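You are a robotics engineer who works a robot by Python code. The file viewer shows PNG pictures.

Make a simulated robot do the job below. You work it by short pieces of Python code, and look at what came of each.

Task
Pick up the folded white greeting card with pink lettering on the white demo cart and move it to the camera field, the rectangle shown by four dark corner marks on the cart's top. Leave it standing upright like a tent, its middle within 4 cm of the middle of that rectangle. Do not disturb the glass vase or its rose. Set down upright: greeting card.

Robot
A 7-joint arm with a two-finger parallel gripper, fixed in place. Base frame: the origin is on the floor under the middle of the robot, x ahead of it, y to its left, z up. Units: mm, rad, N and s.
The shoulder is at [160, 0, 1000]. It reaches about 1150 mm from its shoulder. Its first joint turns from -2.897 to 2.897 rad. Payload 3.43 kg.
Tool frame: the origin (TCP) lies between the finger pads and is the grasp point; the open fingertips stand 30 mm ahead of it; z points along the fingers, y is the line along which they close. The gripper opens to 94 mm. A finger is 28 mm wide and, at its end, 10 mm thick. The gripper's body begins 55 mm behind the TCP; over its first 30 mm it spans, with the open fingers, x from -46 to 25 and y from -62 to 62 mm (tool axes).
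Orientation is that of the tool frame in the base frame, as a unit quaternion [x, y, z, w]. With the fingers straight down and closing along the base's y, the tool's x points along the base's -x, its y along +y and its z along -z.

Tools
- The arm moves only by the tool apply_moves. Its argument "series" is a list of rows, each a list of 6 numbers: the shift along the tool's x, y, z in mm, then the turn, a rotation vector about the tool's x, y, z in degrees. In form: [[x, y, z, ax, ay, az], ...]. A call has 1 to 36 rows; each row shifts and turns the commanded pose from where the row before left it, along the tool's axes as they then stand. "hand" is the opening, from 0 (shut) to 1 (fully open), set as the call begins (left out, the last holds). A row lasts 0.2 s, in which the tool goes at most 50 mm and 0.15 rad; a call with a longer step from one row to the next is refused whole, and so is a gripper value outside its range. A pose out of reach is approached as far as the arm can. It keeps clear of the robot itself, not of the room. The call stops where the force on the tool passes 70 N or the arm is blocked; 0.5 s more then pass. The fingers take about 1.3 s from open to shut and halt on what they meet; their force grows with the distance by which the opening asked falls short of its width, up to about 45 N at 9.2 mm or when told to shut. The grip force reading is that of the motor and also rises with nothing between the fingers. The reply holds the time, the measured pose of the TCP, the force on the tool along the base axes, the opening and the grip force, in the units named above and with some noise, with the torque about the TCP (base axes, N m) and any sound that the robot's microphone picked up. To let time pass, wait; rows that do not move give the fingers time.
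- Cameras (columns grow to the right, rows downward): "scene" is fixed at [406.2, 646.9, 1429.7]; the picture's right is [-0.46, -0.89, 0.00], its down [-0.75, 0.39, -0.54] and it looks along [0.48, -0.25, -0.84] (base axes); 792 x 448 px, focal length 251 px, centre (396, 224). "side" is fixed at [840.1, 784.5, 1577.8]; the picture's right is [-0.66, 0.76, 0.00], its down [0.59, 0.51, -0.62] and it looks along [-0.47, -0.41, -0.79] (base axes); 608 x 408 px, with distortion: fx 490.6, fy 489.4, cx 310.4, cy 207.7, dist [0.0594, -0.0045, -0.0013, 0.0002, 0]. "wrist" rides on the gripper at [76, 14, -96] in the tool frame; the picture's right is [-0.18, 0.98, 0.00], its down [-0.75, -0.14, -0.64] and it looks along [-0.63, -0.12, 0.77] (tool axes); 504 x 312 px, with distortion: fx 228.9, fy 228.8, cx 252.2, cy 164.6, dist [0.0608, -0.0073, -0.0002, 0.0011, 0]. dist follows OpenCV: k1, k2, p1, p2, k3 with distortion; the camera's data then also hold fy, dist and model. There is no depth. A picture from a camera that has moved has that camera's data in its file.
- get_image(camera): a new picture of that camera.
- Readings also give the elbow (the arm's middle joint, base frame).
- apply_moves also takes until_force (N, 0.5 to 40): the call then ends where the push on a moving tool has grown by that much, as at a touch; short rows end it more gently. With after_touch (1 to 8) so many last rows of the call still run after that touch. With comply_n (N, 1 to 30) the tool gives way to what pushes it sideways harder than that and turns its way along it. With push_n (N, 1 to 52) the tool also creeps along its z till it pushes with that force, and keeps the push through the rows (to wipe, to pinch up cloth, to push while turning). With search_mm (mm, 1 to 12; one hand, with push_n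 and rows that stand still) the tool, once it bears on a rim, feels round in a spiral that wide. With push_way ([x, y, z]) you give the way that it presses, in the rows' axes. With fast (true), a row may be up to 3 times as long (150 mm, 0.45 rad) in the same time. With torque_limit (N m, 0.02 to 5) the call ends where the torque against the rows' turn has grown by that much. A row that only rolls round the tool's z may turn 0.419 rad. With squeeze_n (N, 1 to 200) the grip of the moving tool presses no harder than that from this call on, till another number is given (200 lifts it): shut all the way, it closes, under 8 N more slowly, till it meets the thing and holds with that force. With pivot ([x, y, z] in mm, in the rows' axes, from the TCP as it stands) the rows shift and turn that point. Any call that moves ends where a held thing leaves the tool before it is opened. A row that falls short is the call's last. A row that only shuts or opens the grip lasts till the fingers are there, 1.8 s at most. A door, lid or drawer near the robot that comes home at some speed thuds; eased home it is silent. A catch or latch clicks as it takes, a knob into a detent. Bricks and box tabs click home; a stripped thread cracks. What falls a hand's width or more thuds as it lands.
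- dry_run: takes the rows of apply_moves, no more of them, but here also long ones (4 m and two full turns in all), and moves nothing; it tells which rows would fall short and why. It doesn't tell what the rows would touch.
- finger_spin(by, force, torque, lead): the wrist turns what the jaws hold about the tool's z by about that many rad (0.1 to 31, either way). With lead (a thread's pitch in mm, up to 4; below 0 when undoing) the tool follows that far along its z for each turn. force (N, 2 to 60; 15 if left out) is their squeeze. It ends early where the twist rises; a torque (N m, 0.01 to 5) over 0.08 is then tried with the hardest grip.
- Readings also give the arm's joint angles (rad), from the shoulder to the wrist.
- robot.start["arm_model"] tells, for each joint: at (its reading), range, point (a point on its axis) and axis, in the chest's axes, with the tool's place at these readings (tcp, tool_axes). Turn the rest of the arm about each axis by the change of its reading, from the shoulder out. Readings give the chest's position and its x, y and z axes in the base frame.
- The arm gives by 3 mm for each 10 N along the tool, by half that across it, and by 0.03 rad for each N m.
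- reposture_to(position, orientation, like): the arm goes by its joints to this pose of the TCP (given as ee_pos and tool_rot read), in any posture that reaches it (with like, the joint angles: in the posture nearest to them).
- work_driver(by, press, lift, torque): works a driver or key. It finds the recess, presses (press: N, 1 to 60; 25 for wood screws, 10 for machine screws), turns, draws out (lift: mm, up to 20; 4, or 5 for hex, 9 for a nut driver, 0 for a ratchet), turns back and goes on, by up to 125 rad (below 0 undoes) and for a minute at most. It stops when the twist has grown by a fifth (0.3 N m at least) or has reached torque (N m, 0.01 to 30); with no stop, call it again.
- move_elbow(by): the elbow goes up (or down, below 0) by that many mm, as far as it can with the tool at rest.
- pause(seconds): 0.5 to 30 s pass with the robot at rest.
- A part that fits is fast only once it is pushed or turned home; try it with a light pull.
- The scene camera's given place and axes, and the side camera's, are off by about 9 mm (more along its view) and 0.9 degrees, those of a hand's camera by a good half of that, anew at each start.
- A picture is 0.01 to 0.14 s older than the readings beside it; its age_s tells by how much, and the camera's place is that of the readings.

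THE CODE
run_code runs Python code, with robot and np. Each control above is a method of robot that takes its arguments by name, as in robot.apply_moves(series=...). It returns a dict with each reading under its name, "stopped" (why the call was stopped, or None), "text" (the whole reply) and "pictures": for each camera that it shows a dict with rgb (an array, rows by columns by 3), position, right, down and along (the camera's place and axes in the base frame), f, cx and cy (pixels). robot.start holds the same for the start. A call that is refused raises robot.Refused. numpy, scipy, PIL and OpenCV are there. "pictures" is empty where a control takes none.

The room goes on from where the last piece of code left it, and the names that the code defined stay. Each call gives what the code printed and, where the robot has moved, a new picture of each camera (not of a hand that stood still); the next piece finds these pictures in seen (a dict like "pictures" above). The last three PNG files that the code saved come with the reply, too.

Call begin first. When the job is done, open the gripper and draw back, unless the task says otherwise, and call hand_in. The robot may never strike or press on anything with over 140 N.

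Request:
begin()

```text
The code runs in /workdir/runs/start0.
clock: 0.0
ee_pos: [305.9, 349.0, 1072.7]
tool_rot: [0.001, 1.0, -0.001, 0.0]
force: [-0.9, 0.2, 0.2]
torque: [-0.03, 0.02, -0.03]
gripper_width: 93.8
grasp_force: 0.1
joint angles: [-1.155, -0.098, 0.019, 2.286, 0.002, 0.951, 1.173]
elbow: [156.6, -3.7, 1500.2]
chest position: [160.2, 0.0, 998.7]
chest axes: [[1.0, 0.0004, -0.0003], [-0.0004, 1.0, 0.0], [0.0003, 0.0, 1.0]]
at 0 s; pictures: scene, wrist, side
```

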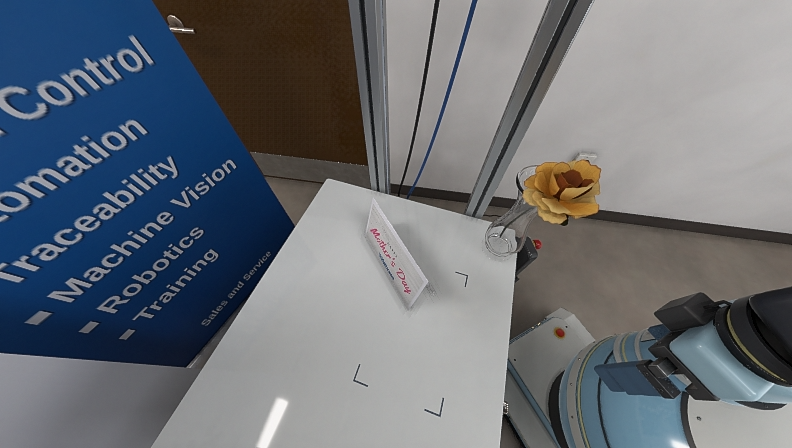

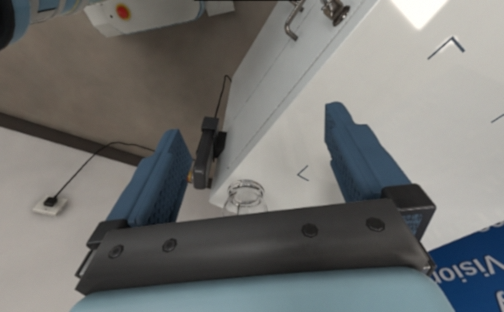

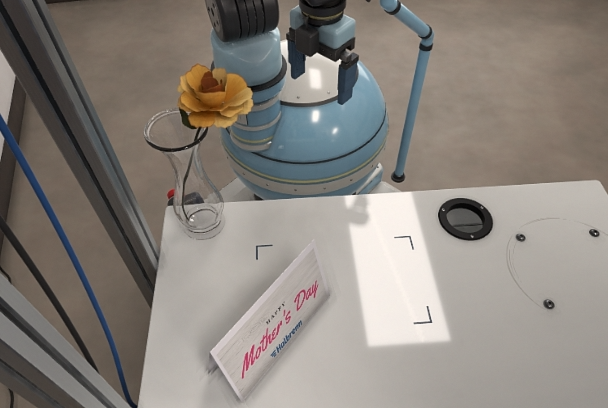

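```python
import cv2
from PIL import Image
print(robot.start.keys())
for k,v in robot.start.items():
    if k!='pictures': print(k,v)
for n,p in robot.start['pictures'].items():
    print(n,{k:v for k,v in p.items() if k!='rgb'})
P0=robot.start['pictures']
def crop(p,box,s,name):
    im=Image.fromarray(p['rgb']).crop(box)
    im=im.resize((im.width*s,im.height*s),Image.LANCZOS); im.save(name)
crop(P0['scene'],(320,150,560,440),4,'a.png')
crop(P0['side'],(130,190,480,408),4,'b.png')
```

```text
dict_keys(['stopped', 'text', 'clock', 'ee_pos', 'tool_rot', 'force', 'torque', 'gripper_width', 'grasp_force', 'joint angles', 'elbow', 'chest position', 'chest axes', 'pictures', 'arm_model'])
stopped None
text clock: 0.0
ee_pos: [305.9, 349.0, 1072.7]
tool_rot: [0.001, 1.0, -0.001, 0.0]
force: [-0.9, 0.2, 0.2]
torque: [-0.03, 0.02, -0.03]
gripper_width: 93.8
grasp_force: 0.1
joint angles: [-1.155, -0.098, 0.019, 2.286, 0.002, 0.951, 1.173]
elbow: [156.6, -3.7, 1500.2]
chest position: [160.2, 0.0, 998.7]
chest axes: [[1.0, 0.0004, -0.0003], [-0.0004, 1.0, 0.0], [0.0003, 0.0, 1.0]]
clock 0.0
ee_pos [305.9, 349.0, 1072.7]
tool_rot [0.001, 1.0, -0.001, 0.0]
force [-0.9, 0.2, 0.2]
torque [-0.03, 0.02, -0.03]
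gripper_width 93.8
grasp_force 0.1
joint angles [-1.155, -0.098, 0.019, 2.286, 0.002, 0.951, 1.173]
elbow [156.6, -3.7, 1500.2]
chest position [160.2, 0.0, 998.7]
chest axes [[1.0, 0.0004, -0.0003], [-0.0004, 1.0, 0.0], [0.0003, 0.0, 1.0]]
arm_model {'at': [-1.15593, -0.09756, 0.01833, 2.28725, 0.00209, 0.95208, 1.17269], 'range': [[-2.86234, 2.86234], [-1.46608, 2.05949], [-2.56563, 2.56563], [0.03491, 2.56563], [-2.86234, 2.86234], [-2.00713, 2.00713], [-3.00197, 3.00197]], 'point': [[-0.3, 0.0, -158.5], [-0.3, 0.0, 1.5], [-6.3, -13.4, 150.3], [-3.6, -5.1, 501.5], [50.6, 124.0, 454.4], [145.4, 349.6, 280.2], [145.4, 349.6, 210.2]], 'axis': [[0.0003, 0.0, -1.0], [-0.9152, 0.403, -0.0003], [-0.0396, -0.0892, 0.9952], [-0.9224, 0.3862, -0.0021], [0.3157, 0.751, -0.58], [-0.9219, 0.3874, -0.0003], [0.0003, -0.0001, -1.0]], 'slides': [False, False, False, False, False, False, False], 'tcp': [145.5, 349.6, 75.2], 'tool_axes': [[-1.0, -0.0004, -0.0003], [-0.0004, 1.0, -0.0001], [0.0003, -0.0001, -1.0]]}
scene {'position': array([ 406.2,  646.9, 1429.7]), 'right': array([-0.4574, -0.8893,  0.    ]), 'down': array([-0.7492,  0.3853, -0.5388]), 'along': array([ 0.4791, -0.2464, -0.8425]), 'f': 250.8, 'cx': 396.0, 'cy': 224.0, 'age_s': 0.105}
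wrist {'position': array([ 229.4,  364.2, 1169.5]), 'right': array([ 1.849e-01,  9.827e-01, -5.000e-04]), 'down': array([ 0.7543, -0.1416,  0.6411]), 'along': array([ 0.6299, -0.1189, -0.7675]), 'f': 228.9, 'cx': 252.2, 'cy': 164.6, 'fy': 228.8, 'dist': array([ 0.0608, -0.0073, -0.0002,  0.0011,  0.    ]), 'model': 'radial', 'age_s': 0.036}
side {'position': array([ 840.1,  784.5, 1577.8]), 'right': array([-0.6552,  0.7555,  0.    ]), 'down': array([ 0.5931,  0.5144, -0.6194]), 'along': array([-0.468 , -0.4058, -0.7851]), 'f': 490.6, 'cx': 310.4, 'cy': 207.7, 'fy': 489.4, 'dist': array([ 0.0594, -0.0045, -0.0013,  0.0002,  0.    ]), 'model': 'radial', 'age_s': 0.059}
at 0 s; pictures: a.png, b.png
```

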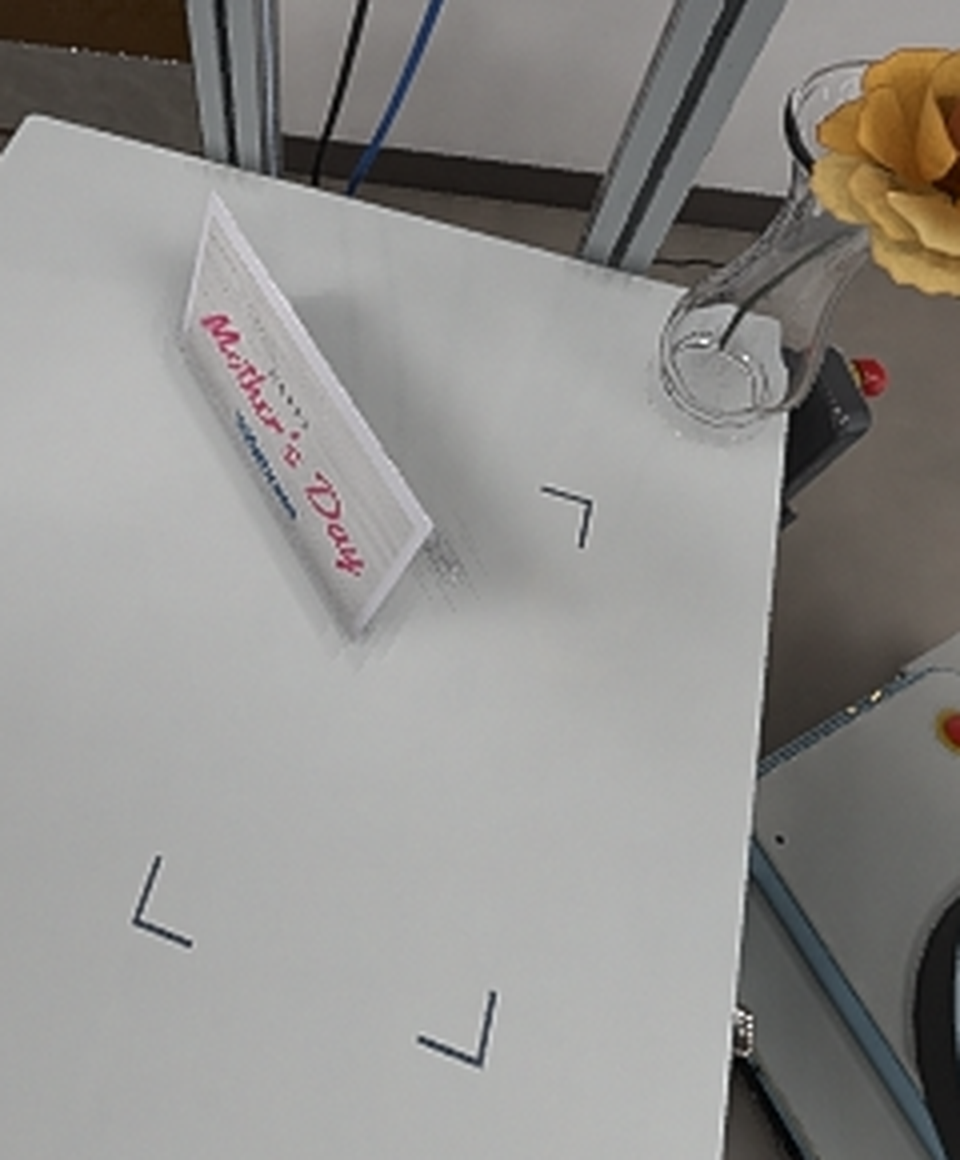

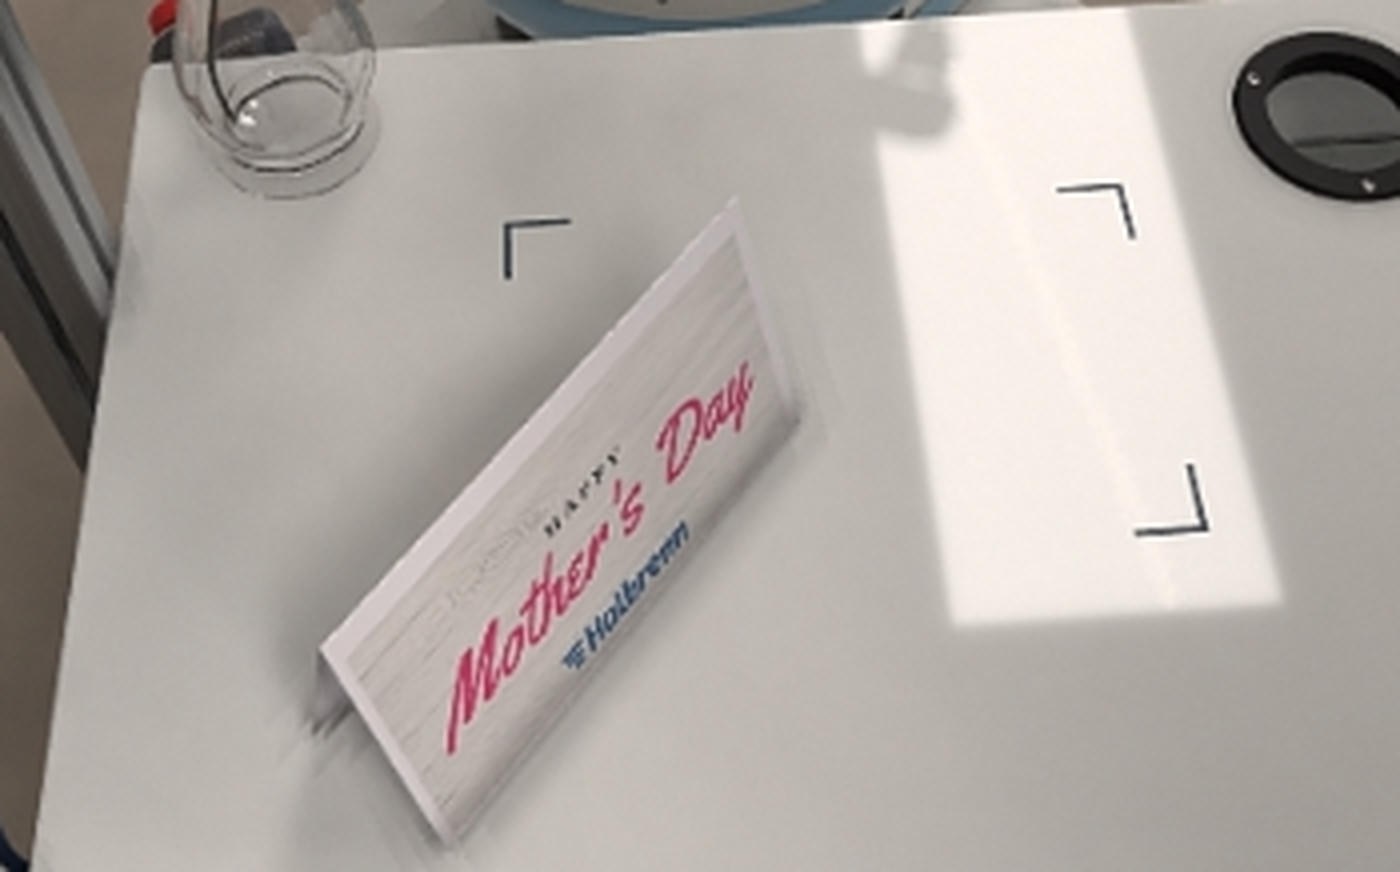

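```python
def ray(p,uv):
    K=np.array([[p['f'],0,p['cx']],[0,p.get('fy',p['f']),p['cy']],[0,0,1.]])
    d=np.array(p.get('dist',np.zeros(5)),float)
    x,y=cv2.undistortPoints(np.array([[uv]],float),K,d)[0,0]
    v=x*np.array(p['right'])+y*np.array(p['down'])+np.array(p['along'])
    return np.array(p['position'],float),v/np.linalg.norm(v)
def tri(*rs):
    A=np.zeros((3,3));b=np.zeros(3)
    for o,v in rs:
        M=np.eye(3)-np.outer(v,v);A+=M;b+=M@o
    X=np.linalg.solve(A,b)
    return X,[round(float(np.linalg.norm(np.cross(X-o,v))),1) for o,v in rs]
def onz(p,uv,z):
    o,v=ray(p,uv);return o+v*(z-o[2])/v[2]
def proj(p,X):
    K=np.array([[p['f'],0,p['cx']],[0,p.get('fy',p['f']),p['cy']],[0,0,1.]])
    d=np.array(p.get('dist',np.zeros(5)),float)
    R=np.array([p['right'],p['down'],p['along']])
    Xc=(np.atleast_2d(X)-p['position'])@R.T
    return cv2.projectPoints(Xc.astype(float),np.zeros(3),np.zeros(3),K,d)[0][:,0]
sc=lambda x,y:(320+x/4-.5,150+y/4-.5)
sd=lambda x,y:(130+x/4-.5,190+y/4-.5)
pts={'m1':(sc(591,502),sd(507,226)),'m2':(sc(481,1064),sd(1120,186)),'m3':(sc(135,920),sd(1206,528)),
'rD':(sc(433,523),sd(735,198)),'rM':(sc(215,192),sd(320,650)),'bD':(sc(357,632),sd(800,420)),'bM':(sc(182,338),sd(452,845)),
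'vase':(sc(720,385),sd(298,138)),'rose':((565,188),(214,92))}
np.set_printoptions(precision=1,suppress=True)
for k,(a,b) in pts.items():
    print(k,*tri(ray(P0['scene'],a),ray(P0['side'],b)))
crop(P0['wrist'],(0,0,504,312),3,'a.png')
```

```text
m1 [529.  384.5 835.5] [0.2, 0.2]
m2 [326.7 589.2 836.1] [7.3, 7.3]
m3 [454.  711.  852.9] [6.9, 6.9]
rD [525.  518.2 978.9] [1.2, 1.2]
rM [742.5 532.8 988.1] [1.9, 1.9]
bD [523.7 553.2 849.2] [1.0, 1.0]
bM [738.4 568.4 861.5] [1.2, 1.2]
vase [555.9 266.5 833.9] [6.8, 6.8]
rose [ 509.8  316.8 1141.9] [5.7, 5.7]
at 0 s; pictures: a.png
```

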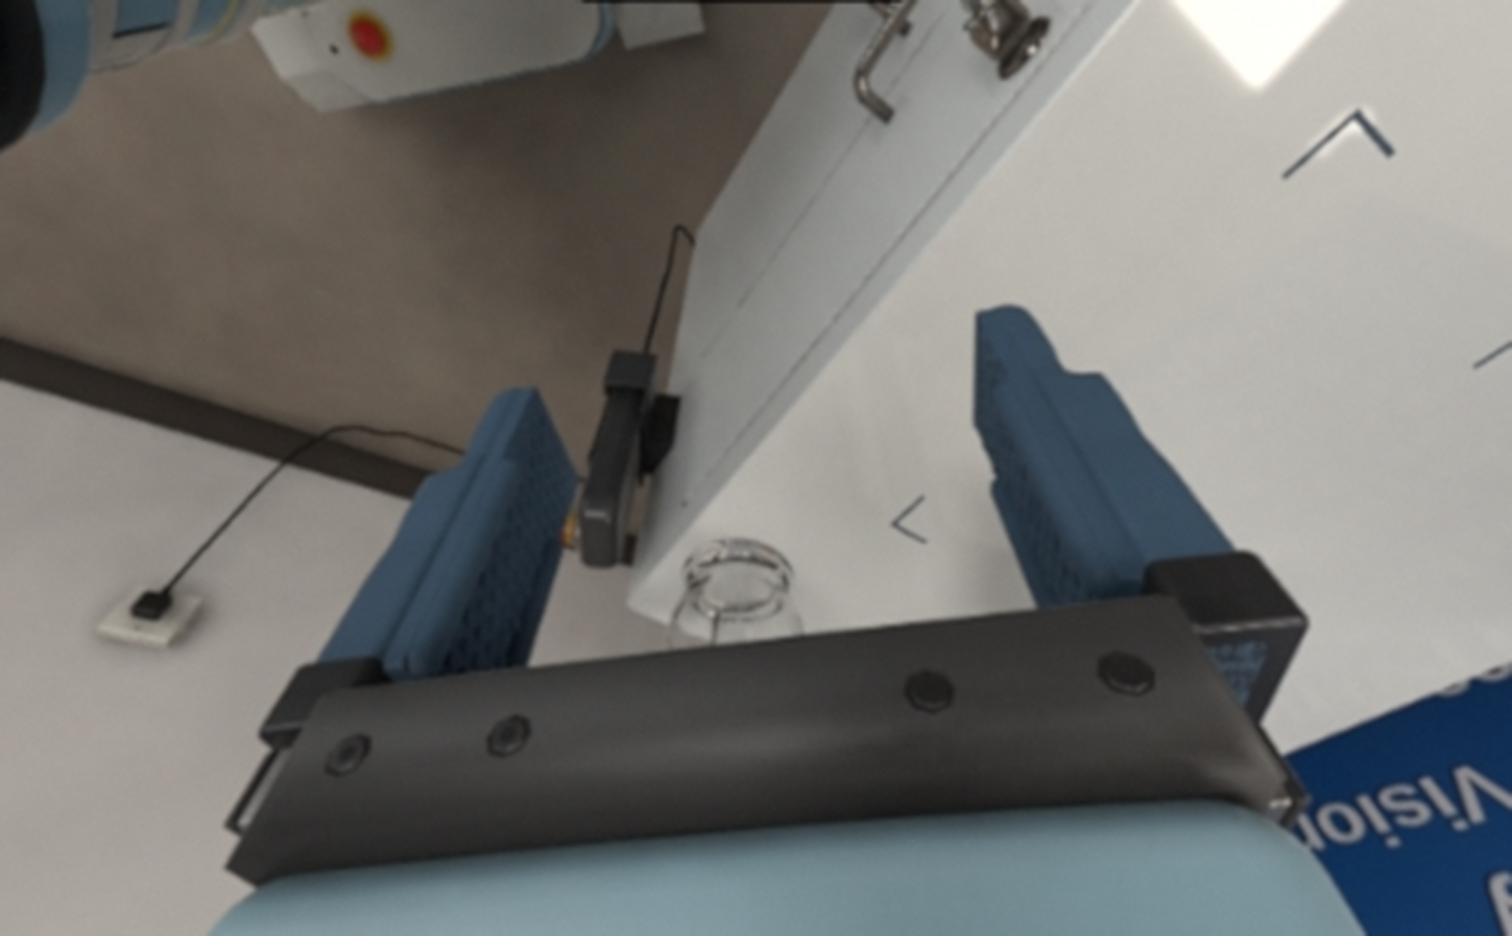

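```python
from scipy.spatial.transform import Rotation as Rot
cmdP=np.array(robot.start['ee_pos'],float); cmdR=Rot.from_quat(robot.start['tool_rot'])
R0=Rot.from_quat([0,1,0,0])
def yaw(d): return Rot.from_euler('z',d,degrees=True)*R0
def rows_to(P,R,P1,R1,step=25,astep=5):
    n=int(max(1,np.ceil(np.linalg.norm(P1-P)/step),np.ceil(np.degrees((R.inv()*R1).magnitude())/astep)))
    rv=(R.inv()*R1).as_rotvec()/n; rows=[];Rc=R
    for i in range(n):
        rows.append(list(Rc.inv().apply((P1-P)/n))+list(np.degrees(rv))); Rc=Rc*Rot.from_rotvec(rv)
    return [[float(x) for x in r] for r in rows]
def show(r):
    print({k:r[k] for k in ['stopped','clock','ee_pos','tool_rot','force','torque','gripper_width','grasp_force','elbow'] if k in r})
    if 'sound' in r['text']: print(r['text'])
def go(P1,R1=None,step=25,astep=5,still=1,**kw):
    global cmdP,cmdR,last
    P1=np.array(P1,float);R1=cmdR if R1 is None else R1
    rows=rows_to(cmdP,cmdR,P1,R1,step,astep)+[[0]*6]*still
    r=robot.apply_moves(series=rows,**kw);last=r
    if r['stopped']:
        cmdP=np.array(r['ee_pos'],float);cmdR=Rot.from_quat(r['tool_rot']);print(r['text'])
    else: cmdP,cmdR=P1,R1
    show(r);return r
print(robot.dry_run(series=rows_to(cmdP,cmdR,np.array([330,520,1130.]),R0,500)+rows_to(np.array([330,520,1130.]),R0,np.array([634,525,1130.]),R0,500)+[[0,0,170,0,0,0]])['text'])
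r=go([320,520,1130],R0,still=3)
W1=r['pictures']
r=go([420,540,1130],R0,still=3)
W2=r['pictures']
crop(W1['wrist'],(0,0,504,312),3,'a.png');crop(W2['wrist'],(0,0,504,312),3,'b.png')
```

```text
every row is in reach
{'stopped': None, 'clock': 3.0, 'ee_pos': [321.8, 521.4, 1130.2], 'tool_rot': [0.001, 1.0, -0.001, 0.0], 'force': [0.1, 0.2, -0.9], 'torque': [0.02, -0.01, 0.0], 'gripper_width': 93.8, 'grasp_force': 0.0, 'elbow': [204.1, 118.7, 1483.4]}
{'stopped': None, 'clock': 4.7, 'ee_pos': [418.6, 540.0, 1131.7], 'tool_rot': [0.001, 1.0, -0.001, -0.001], 'force': [0.3, -0.3, -0.3], 'torque': [0.01, 0.03, 0.01], 'gripper_width': 93.8, 'grasp_force': 0.0, 'elbow': [241.6, 155.2, 1470.1]}
Traceback (most recent call last):
  File "code3", line 29, in <module>
    crop(W1['wrist'],(0,0,504,312),3,'a.png');crop(W2['wrist'],(0,0,504,312),3,'b.png')
         ~~^^^^^^^^^
KeyError: 'wrist'
at 5 s; pictures: scene, wrist, side
```

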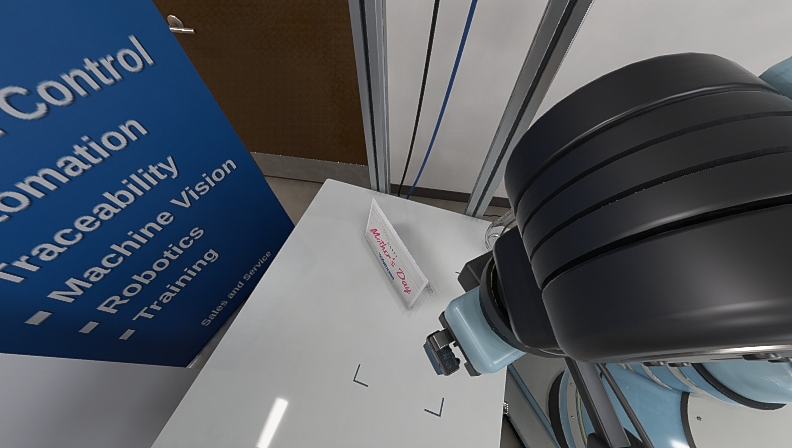

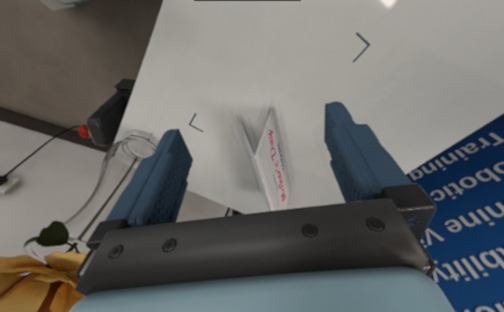

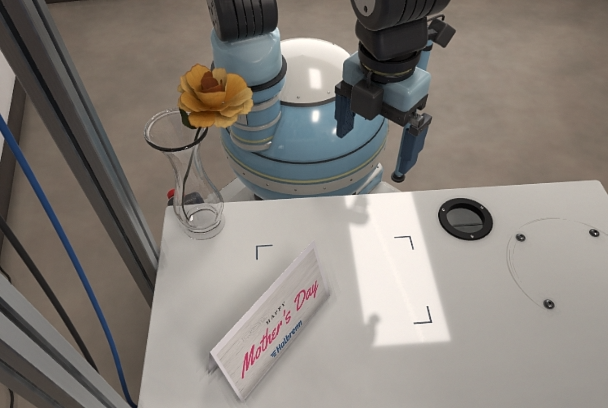

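```python
def wr():
    return robot.get_image(camera='wrist')['pictures']['wrist']
W=[wr()]
go([520,540,1130],R0,still=3);W.append(wr())
go([630,530,1130],R0,still=3);W.append(wr())
for i,w in enumerate(W):
    print(w['position'],w['age_s']);crop(w,(100,0,440,230),4,f'w{i}.png')
```

```text
{'stopped': None, 'clock': 6.4, 'ee_pos': [520.0, 541.8, 1130.8], 'tool_rot': [0.001, 1.0, -0.001, 0.0], 'force': [-0.8, 0.2, 0.1], 'torque': [-0.03, 0.0, -0.02], 'gripper_width': 93.8, 'grasp_force': 0.1, 'elbow': [280.8, 182.5, 1450.4]}
{'stopped': None, 'clock': 8.1, 'ee_pos': [629.8, 531.6, 1131.3], 'tool_rot': [0.0, 1.0, -0.001, -0.001], 'force': [0.1, 0.8, 0.4], 'torque': [0.02, 0.02, 0.0], 'gripper_width': 93.8, 'grasp_force': 0.0, 'elbow': [338.8, 206.8, 1420.7]}
[ 341.3  555.  1227.6] 0.052
[ 443.7  556.6 1227.1] 0.021
[ 553.7  544.5 1228.3] 0.024
at 8 s; pictures: scene, wrist, side, w0.png, w1.png, w2.png
```

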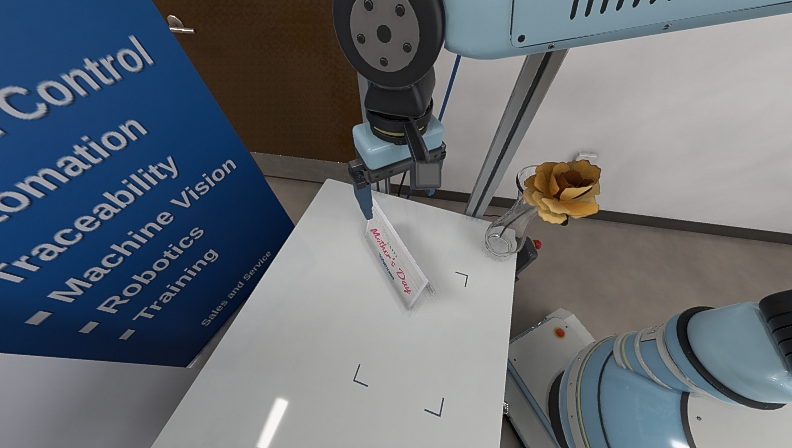

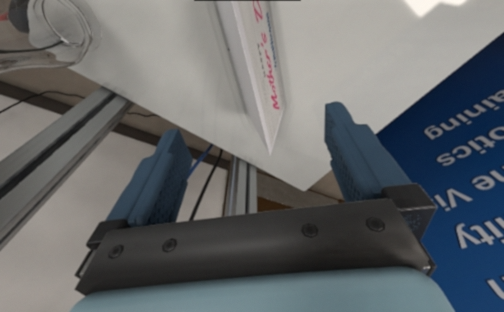

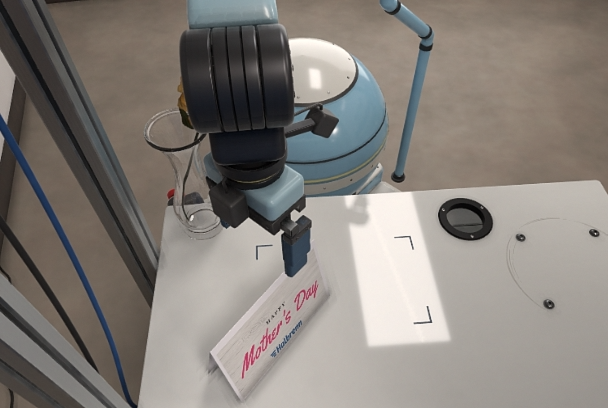

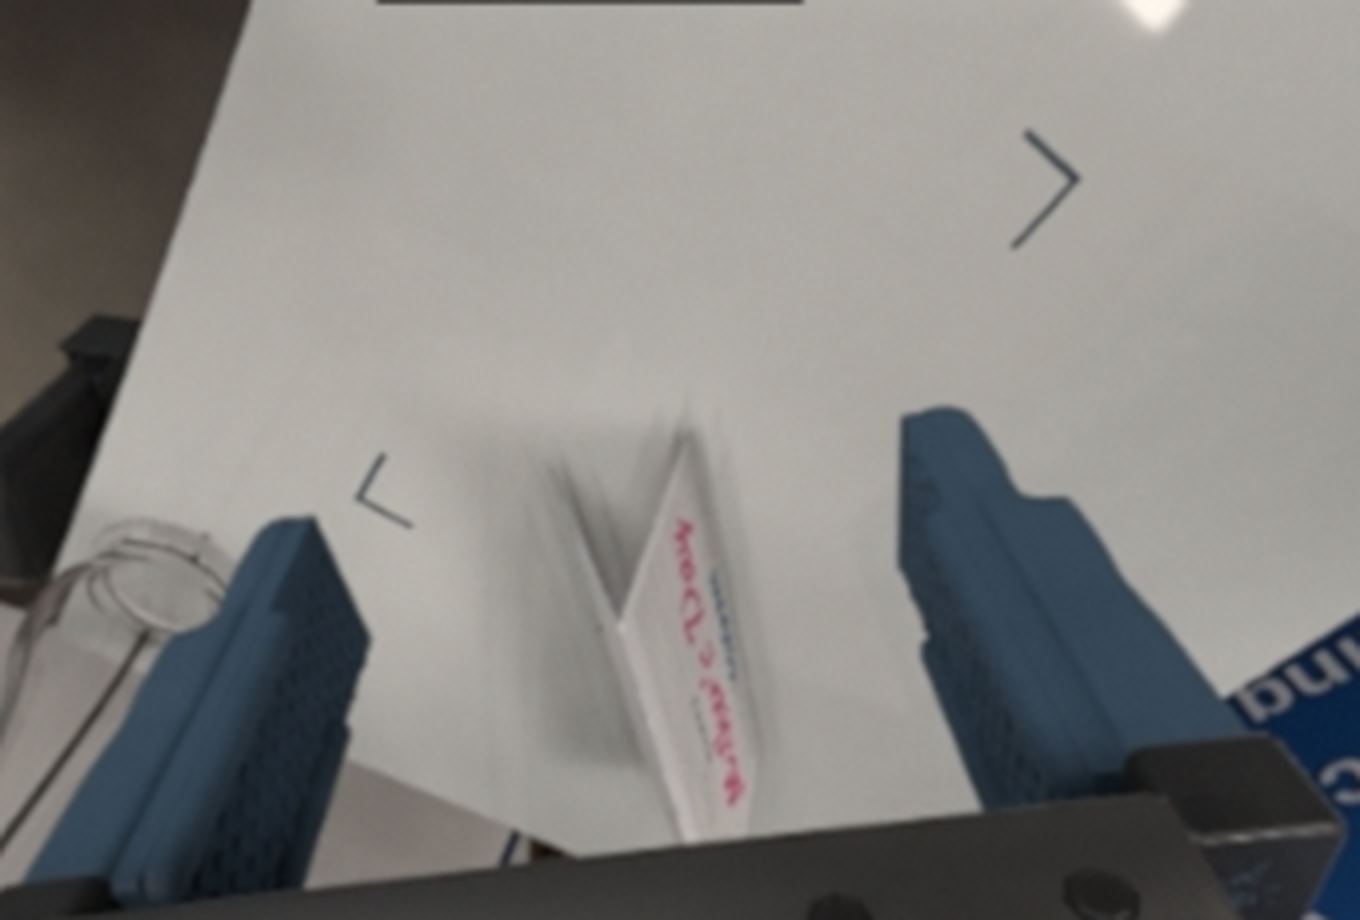

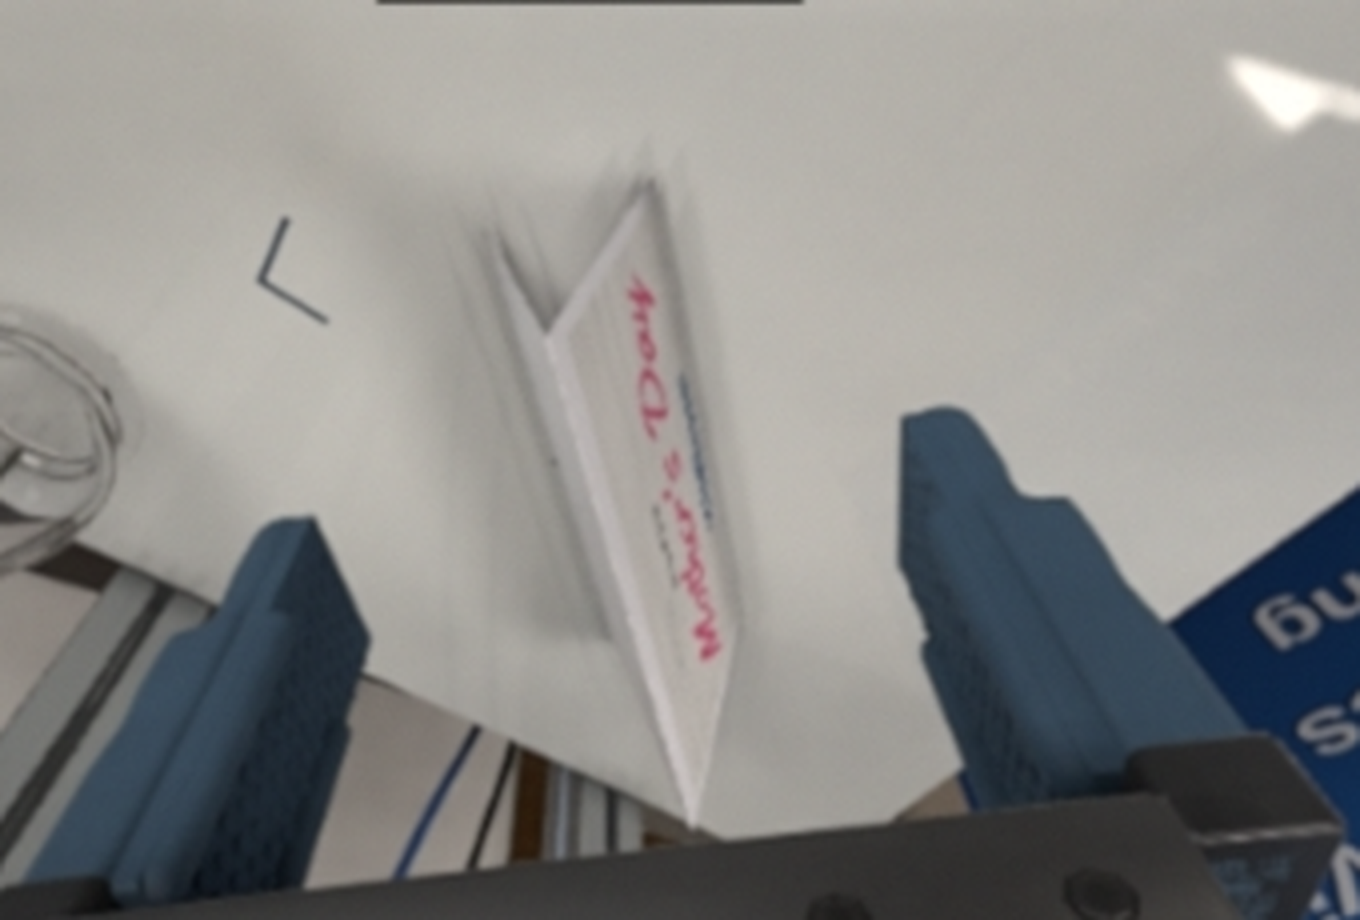

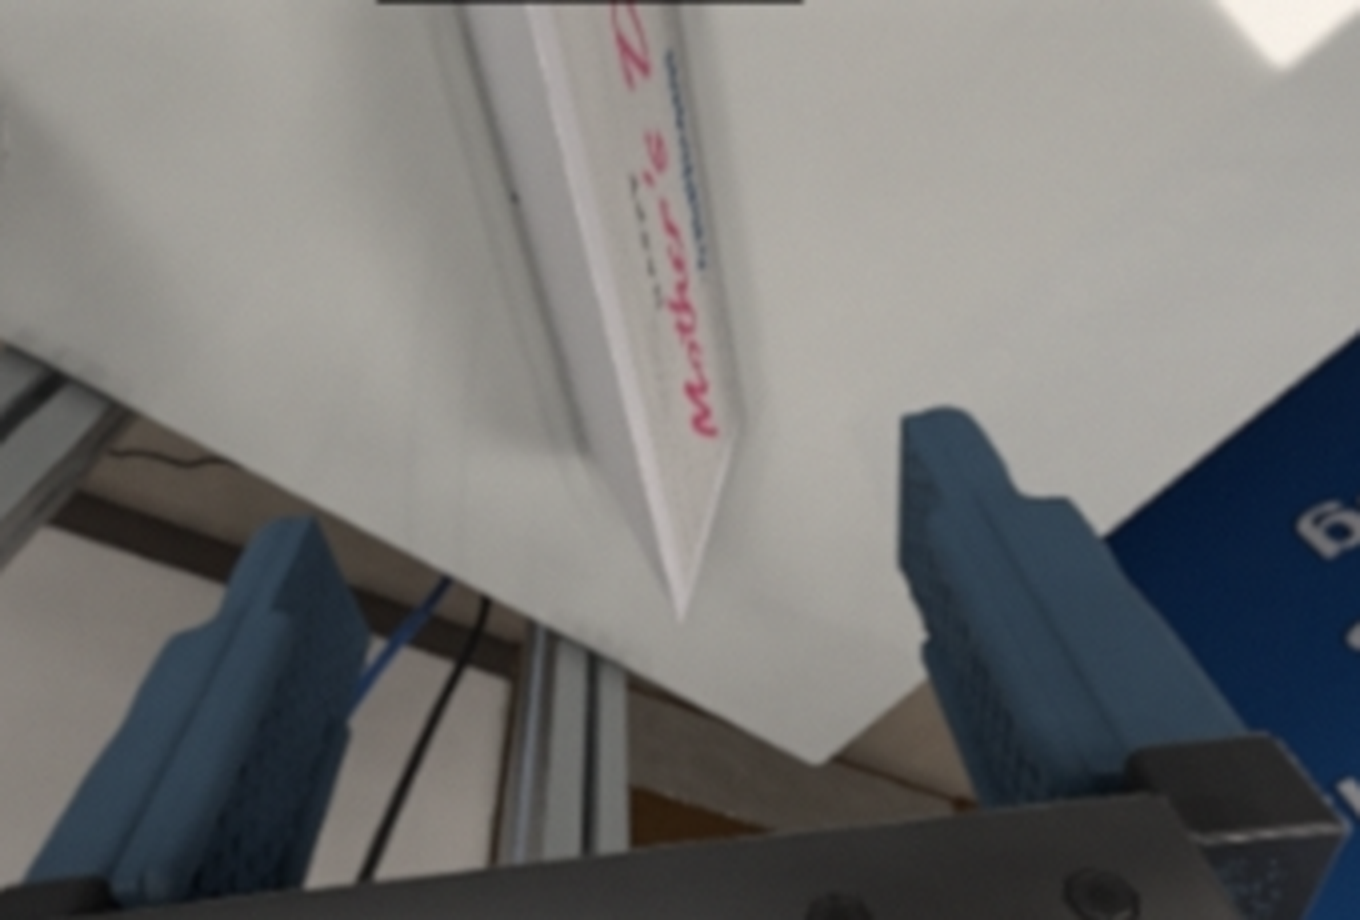

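```python
from scipy.optimize import least_squares
wc=lambda x,y:(100+x/4-.5,y/4-.5)
cams={'sc':P0['scene'],'sd':P0['side'],'ws':P0['wrist'],'w0':W[0],'w1':W[1],'w2':W[2]}
obs=[]
for k in ['m1','m2','m3','rD','rM','bD','bM']:
    obs+=[(k,'sc',pts[k][0]),(k,'sd',pts[k][1])]
w3=lambda x,y:(x/3-.5,y/3-.5)
obs+=[('m1','ws',w3(894,523)),('m2','ws',w3(1358,114)),('m1','w0',wc(358,497)),('m3','w0',wc(1077,179)),('m1','w1',wc(262,280)),
('rD','w0',wc(620,625)),('rD','w1',wc(548,336)),('rM','w1',wc(693,832)),('rM','w2',wc(681,624)),
('bD','w0',wc(686,438)),('bD','w1',wc(648,185)),('bM','w1',wc(738,628)),('bM','w2',wc(738,428)),
('cD','w0',wc(558,470)),('cD','w1',wc(497,238)),('cM','w2',wc(584,455)),('cM','w1',wc(610,638)),('cM','sd',sd(312,732)),
('t1','w2',wc(818,768)),('t1','sc',sc(29,112))]
names=sorted({o[0] for o in obs})
X0={k:tri(*[ray(cams[c],uv) for n,c,uv in obs if n==k])[0] for k in names}
def adj(p,d,own):
    q=dict(p);R=np.array([p['right'],p['down'],p['along']]).T
    R2=R@Rot.from_rotvec(d[3:]).as_matrix()
    q['position']=p['position']+R@d[:3];q['right'],q['down'],q['along']=R2.T;return q
def unpack(x):
    D={'sc':x[:6],'sd':x[6:12],'w':x[12:18]}
    X={k:x[18+3*i:21+3*i] for i,k in enumerate(names)};return D,X
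def res(x):
    D,X=unpack(x);r=[]
    for n,c,uv in obs:
        r+=list((proj(adj(cams[c],D.get(c,D['w']),0),X[n])[0]-uv)/(1.2 if n[0] in 'bc' else .6))
    for k,s in(('sc',1),('sd',1),('w',.55)):
        r+=list(D[k][:3]/(6*s))+list(D[k][3:]/(.009*s))
    zs=np.array([X[k][2] for k in names if k[0]!='r']);r+=list((zs-zs.mean())/.3)
    r.append((X['rD'][2]-X['rM'][2])/.3)
    r.append(np.dot(X['m1']-X['m2'],X['m3']-X['m2'])/200/.5)
    return np.array(r)
s=least_squares(res,np.r_[np.zeros(18),np.concatenate([X0[k] for k in names])],x_scale='jac')
D,X=unpack(s.x);print(s.cost,len(s.fun));print(s.fun)
for k in names:print(k,X[k])
for k in D:print(k,D[k][:3],np.degrees(D[k][3:]))
print('field',(X['m1']+X['m3'])/2,'ridge',(X['rD']+X['rM'])/2,np.degrees(np.arctan2(*(X['rM']-X['rD'])[1::-1])))
print(np.linalg.norm(X['m1']-X['m2']),np.linalg.norm(X['m3']-X['m2']))
```

```text
27.89785740411371 96
[-0.9  0.1  0.6  0.  -0.3 -1.   0.3 -0.1  0.9  0.6  0.4 -0.4  0.   0.3
  0.2  0.2 -0.4 -0.9 -0.1 -0.1 -0.3  0.6 -1.6  0.5  0.2  0.7 -1.2  0.9
  0.   0.4 -0.1 -1.3 -0.   1.4  0.1  1.7 -0.4 -0.6 -0.3  0.4  0.  -0.
 -1.6 -0.4  1.3 -0.4  0.2 -1.1  0.2 -0.1 -0.6 -1.5  0.4 -0.5 -0.   0.1
  0.  -0.   1.2  0.  -0.7  0.8  0.  -0.6  0.5  0.7  0.7  0.6 -0.2  0.4
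  3.7  0.1 -0.5 -1.4 -0.4  0.1 -1.2 -0.4  0.6  0.9 -0.1 -0.2 -1.9 -0.7
 -0.  -0.2  0.1  0.2 -0.  -0.1 -0.2  0.1 -0.2 -0.  -0.  -0.3]
bD [529.4 554.4 846.2]
bM [743.6 567.3 846.2]
cD [537.2 492.8 846.2]
cM [745.4 497.6 846.1]
m1 [535.7 395.2 846.1]
m2 [339.3 592.2 846.2]
m3 [457.7 710.4 846.1]
rD [529.3 522.5 981.5]
rM [745.4 533.8 981.5]
t1 [978.6 593.6 846.2]
sc [-1.2  2.6 22.5] [ 0.1 -0.3 -0.7]
sd [-2.2  0.6 -7.3] [-0.2  0.3  0.5]
w [-0.3 -0.5 -6.4] [-0.2 -0.  -0.1]
field [496.7 552.8 846.1] ridge [637.4 528.2 981.5] 2.9748021601978563
278.17833324313756 167.2879771537578
at 8 s; pictures: none, as the robot has not moved
```

```python
go([637.4,528.2,1040],yaw(3),step=20,still=2,hand=0.6)
go([637.4,528.2,978],yaw(3),step=8,still=3,until_force=3)
w=wr();crop(w,(100,0,440,230),4,'a.png')
wa=adj(w,D['w'],0);print((proj(wa,np.array([X['rM'],X['rD'],(X['rD']+X['rM'])/2,X['bM'],X['cM']]))-[100,0]+.5)*4)
```

```text
{'stopped': None, 'clock': 9.6, 'ee_pos': [638.3, 530.8, 1041.0], 'tool_rot': [-0.025, 1.0, -0.002, -0.002], 'force': [-0.7, 0.9, -0.1], 'torque': [-0.02, 0.0, 0.0], 'gripper_width': 56.3, 'grasp_force': 0.1, 'elbow': [357.5, 224.0, 1403.0]}
{'stopped': None, 'clock': 12.8, 'ee_pos': [637.3, 529.4, 979.3], 'tool_rot': [-0.025, 1.0, -0.002, -0.002], 'force': [-0.9, 1.2, -0.4], 'torque': [0.01, -0.01, 0.0], 'gripper_width': 56.3, 'grasp_force': 0.1, 'elbow': [372.0, 239.4, 1385.4]}
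[[ 692.  1032.6]
 [ 247.8 -688.7]
 [ 592.5  647.8]
 [ 767.2  623.9]
 [ 556.4  649.9]]
at 13 s; pictures: scene, wrist, side, a.png
```

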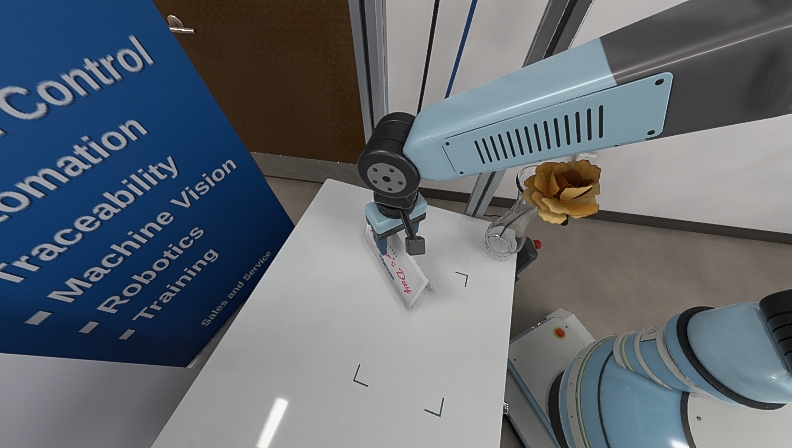

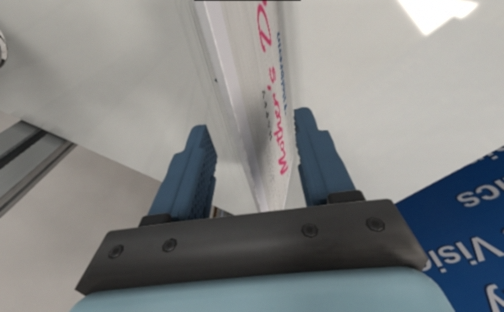

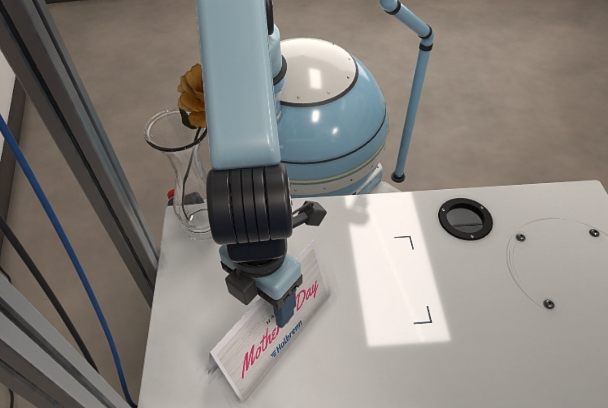

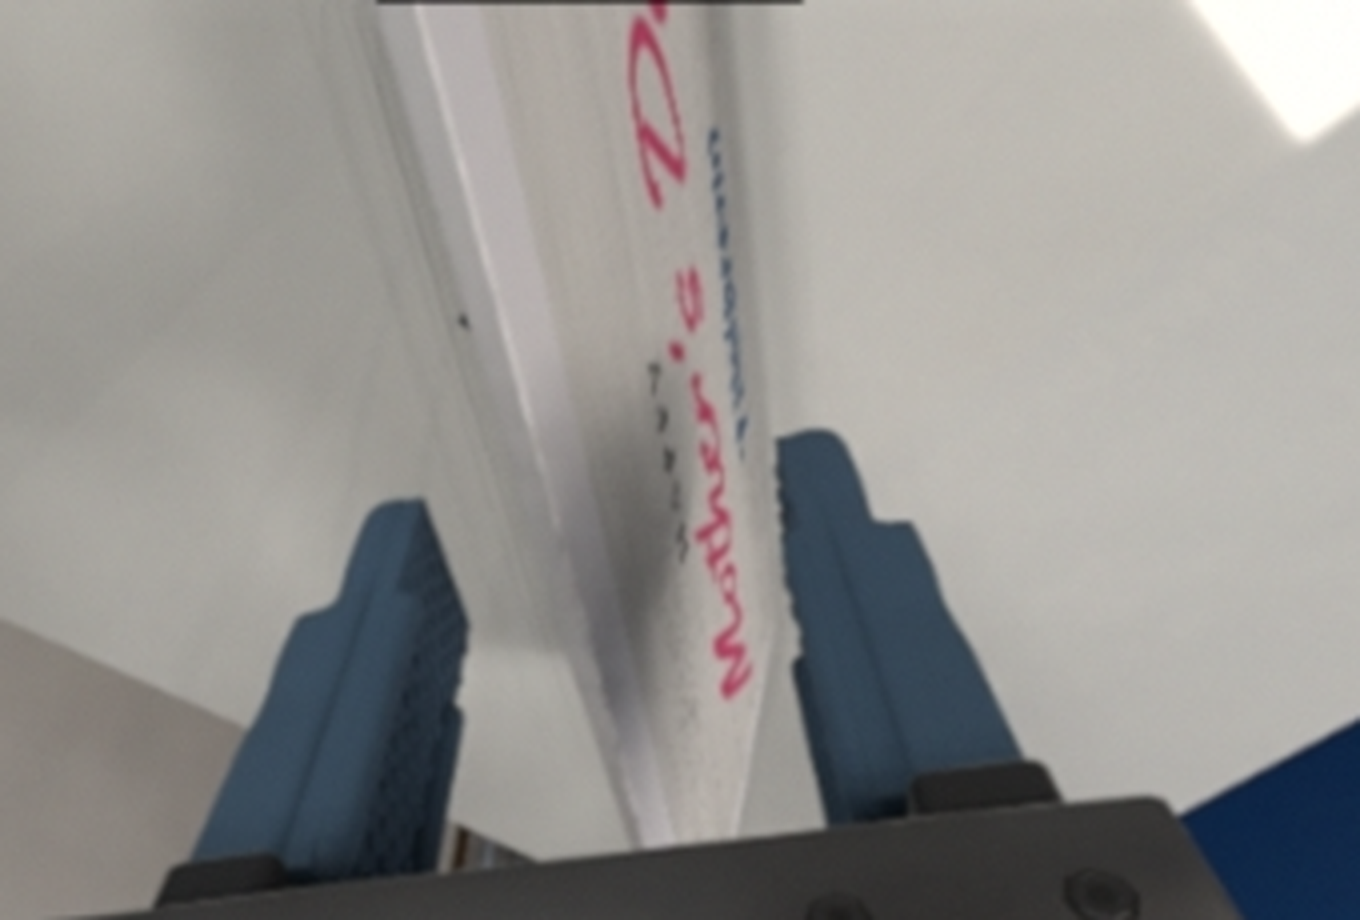

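```python
go([637.4,527.2,978],yaw(3),still=3,hand=0.35)
r=robot.apply_moves(series=[[0]*6]*10,hand=0,squeeze_n=3);print(r['text'])
w=wr();crop(w,(100,0,440,230),4,'a.png')
```

```text
{'stopped': None, 'clock': 13.7, 'ee_pos': [638.7, 529.9, 980.1], 'tool_rot': [-0.025, 1.0, -0.002, -0.003], 'force': [0.4, 0.0, 0.5], 'torque': [-0.03, 0.0, -0.02], 'gripper_width': 33.0, 'grasp_force': 0.1, 'elbow': [371.4, 237.6, 1383.6]}
clock: 16.9
ee_pos: [638.4, 529.4, 980.5]
tool_rot: [-0.026, 1.0, 0.001, 0.0]
force: [-0.5, -0.5, 3.5]
mean force: [-0.15, 0.07, 1.91]
torque: [-0.01, -0.04, 0.01]
gripper_width: 5.5
grasp_force: 6.0
joint angles: [-0.843, 0.6, -0.012, 1.536, 0.01, 1.004, 0.777]
elbow: [369.3, 235.1, 1388.7]
joints allow a turn about the tool's z of: [2.967, -4.538]
chest position: [160.3, -0.1, 998.7]
chest axes: [[1.0, 0.0, -0.0005], [0.0, 1.0, 0.0], [0.0005, 0.0, 1.0]]
at 17 s; pictures: scene, wrist, side, a.png
```

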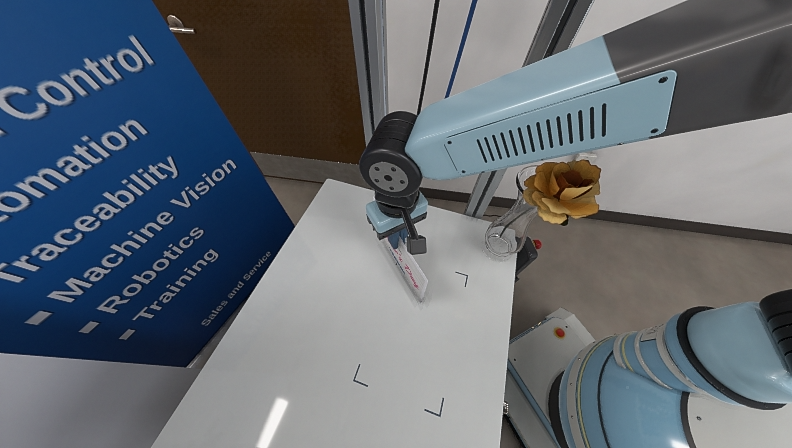

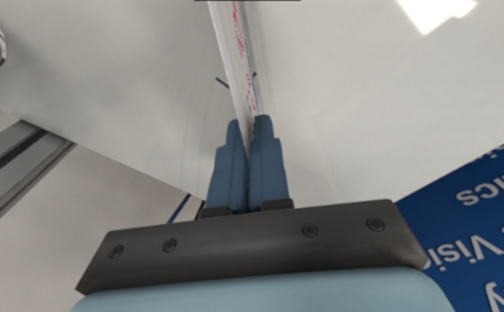

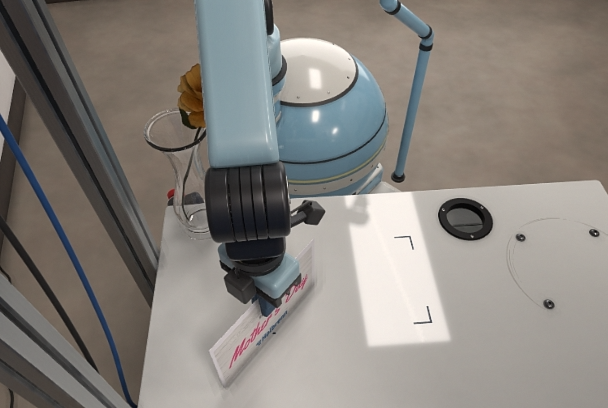

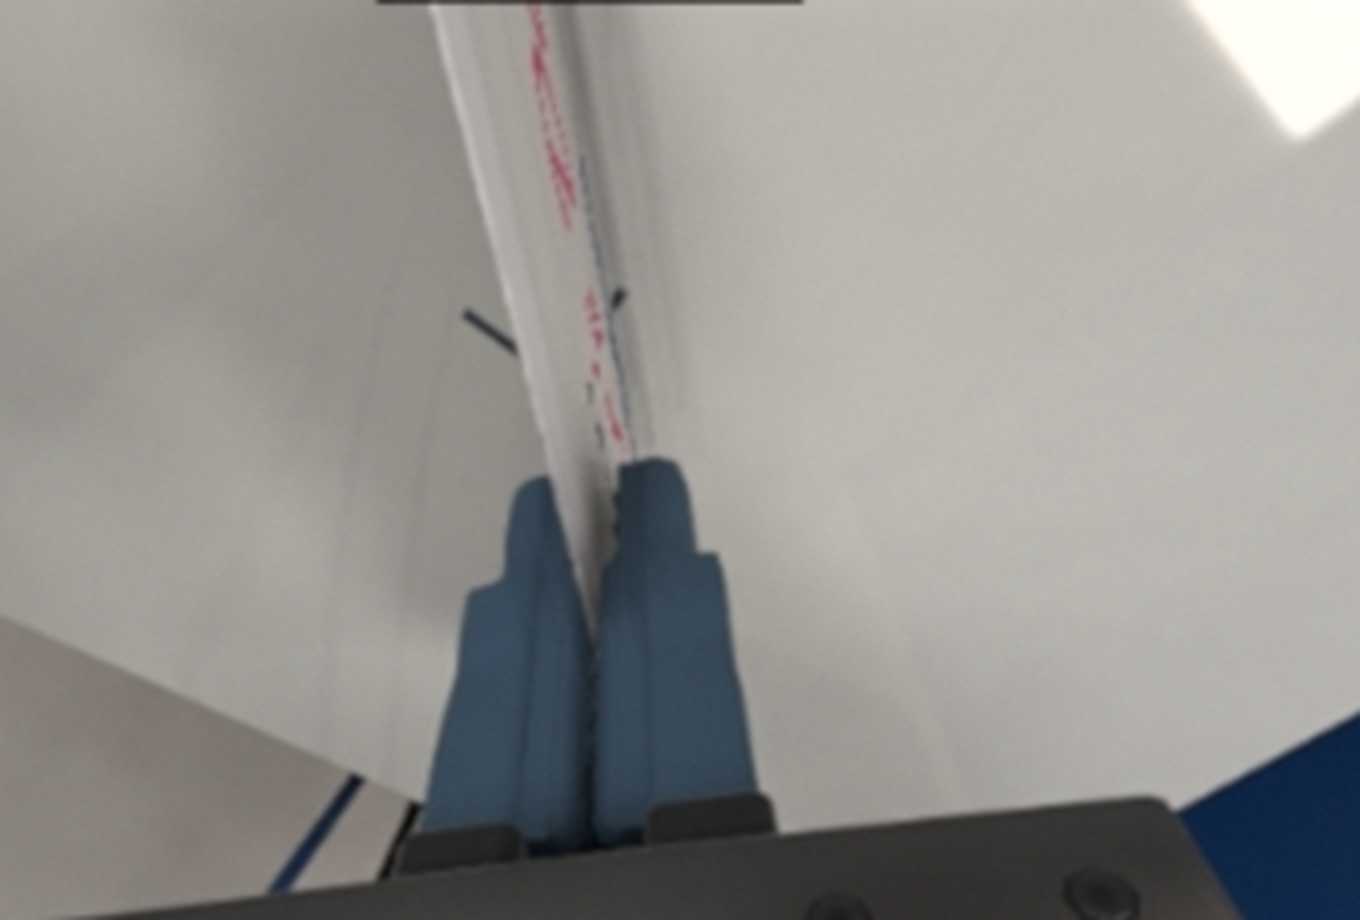

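```python
go([637.4,527.2,1008],yaw(3),step=6,still=4)
w=wr();crop(w,(100,0,440,230),3,'a.png')
s_=robot.get_image(camera='side')['pictures']['side'];crop(s_,(180,220,360,408),6,'b.png')
c_=robot.get_image(camera='scene')['pictures']['scene'];crop(c_,(350,190,480,330),8,'c.png')
```

```text
{'stopped': None, 'clock': 19.1, 'ee_pos': [638.0, 529.0, 1008.4], 'tool_rot': [-0.026, 1.0, 0.001, 0.0], 'force': [-0.5, 0.6, -0.7], 'torque': [-0.02, 0.02, 0.03], 'gripper_width': 5.3, 'grasp_force': 5.7, 'elbow': [358.5, 231.7, 1397.0]}
at 19 s; pictures: scene, wrist, side, a.png, b.png, c.png
```

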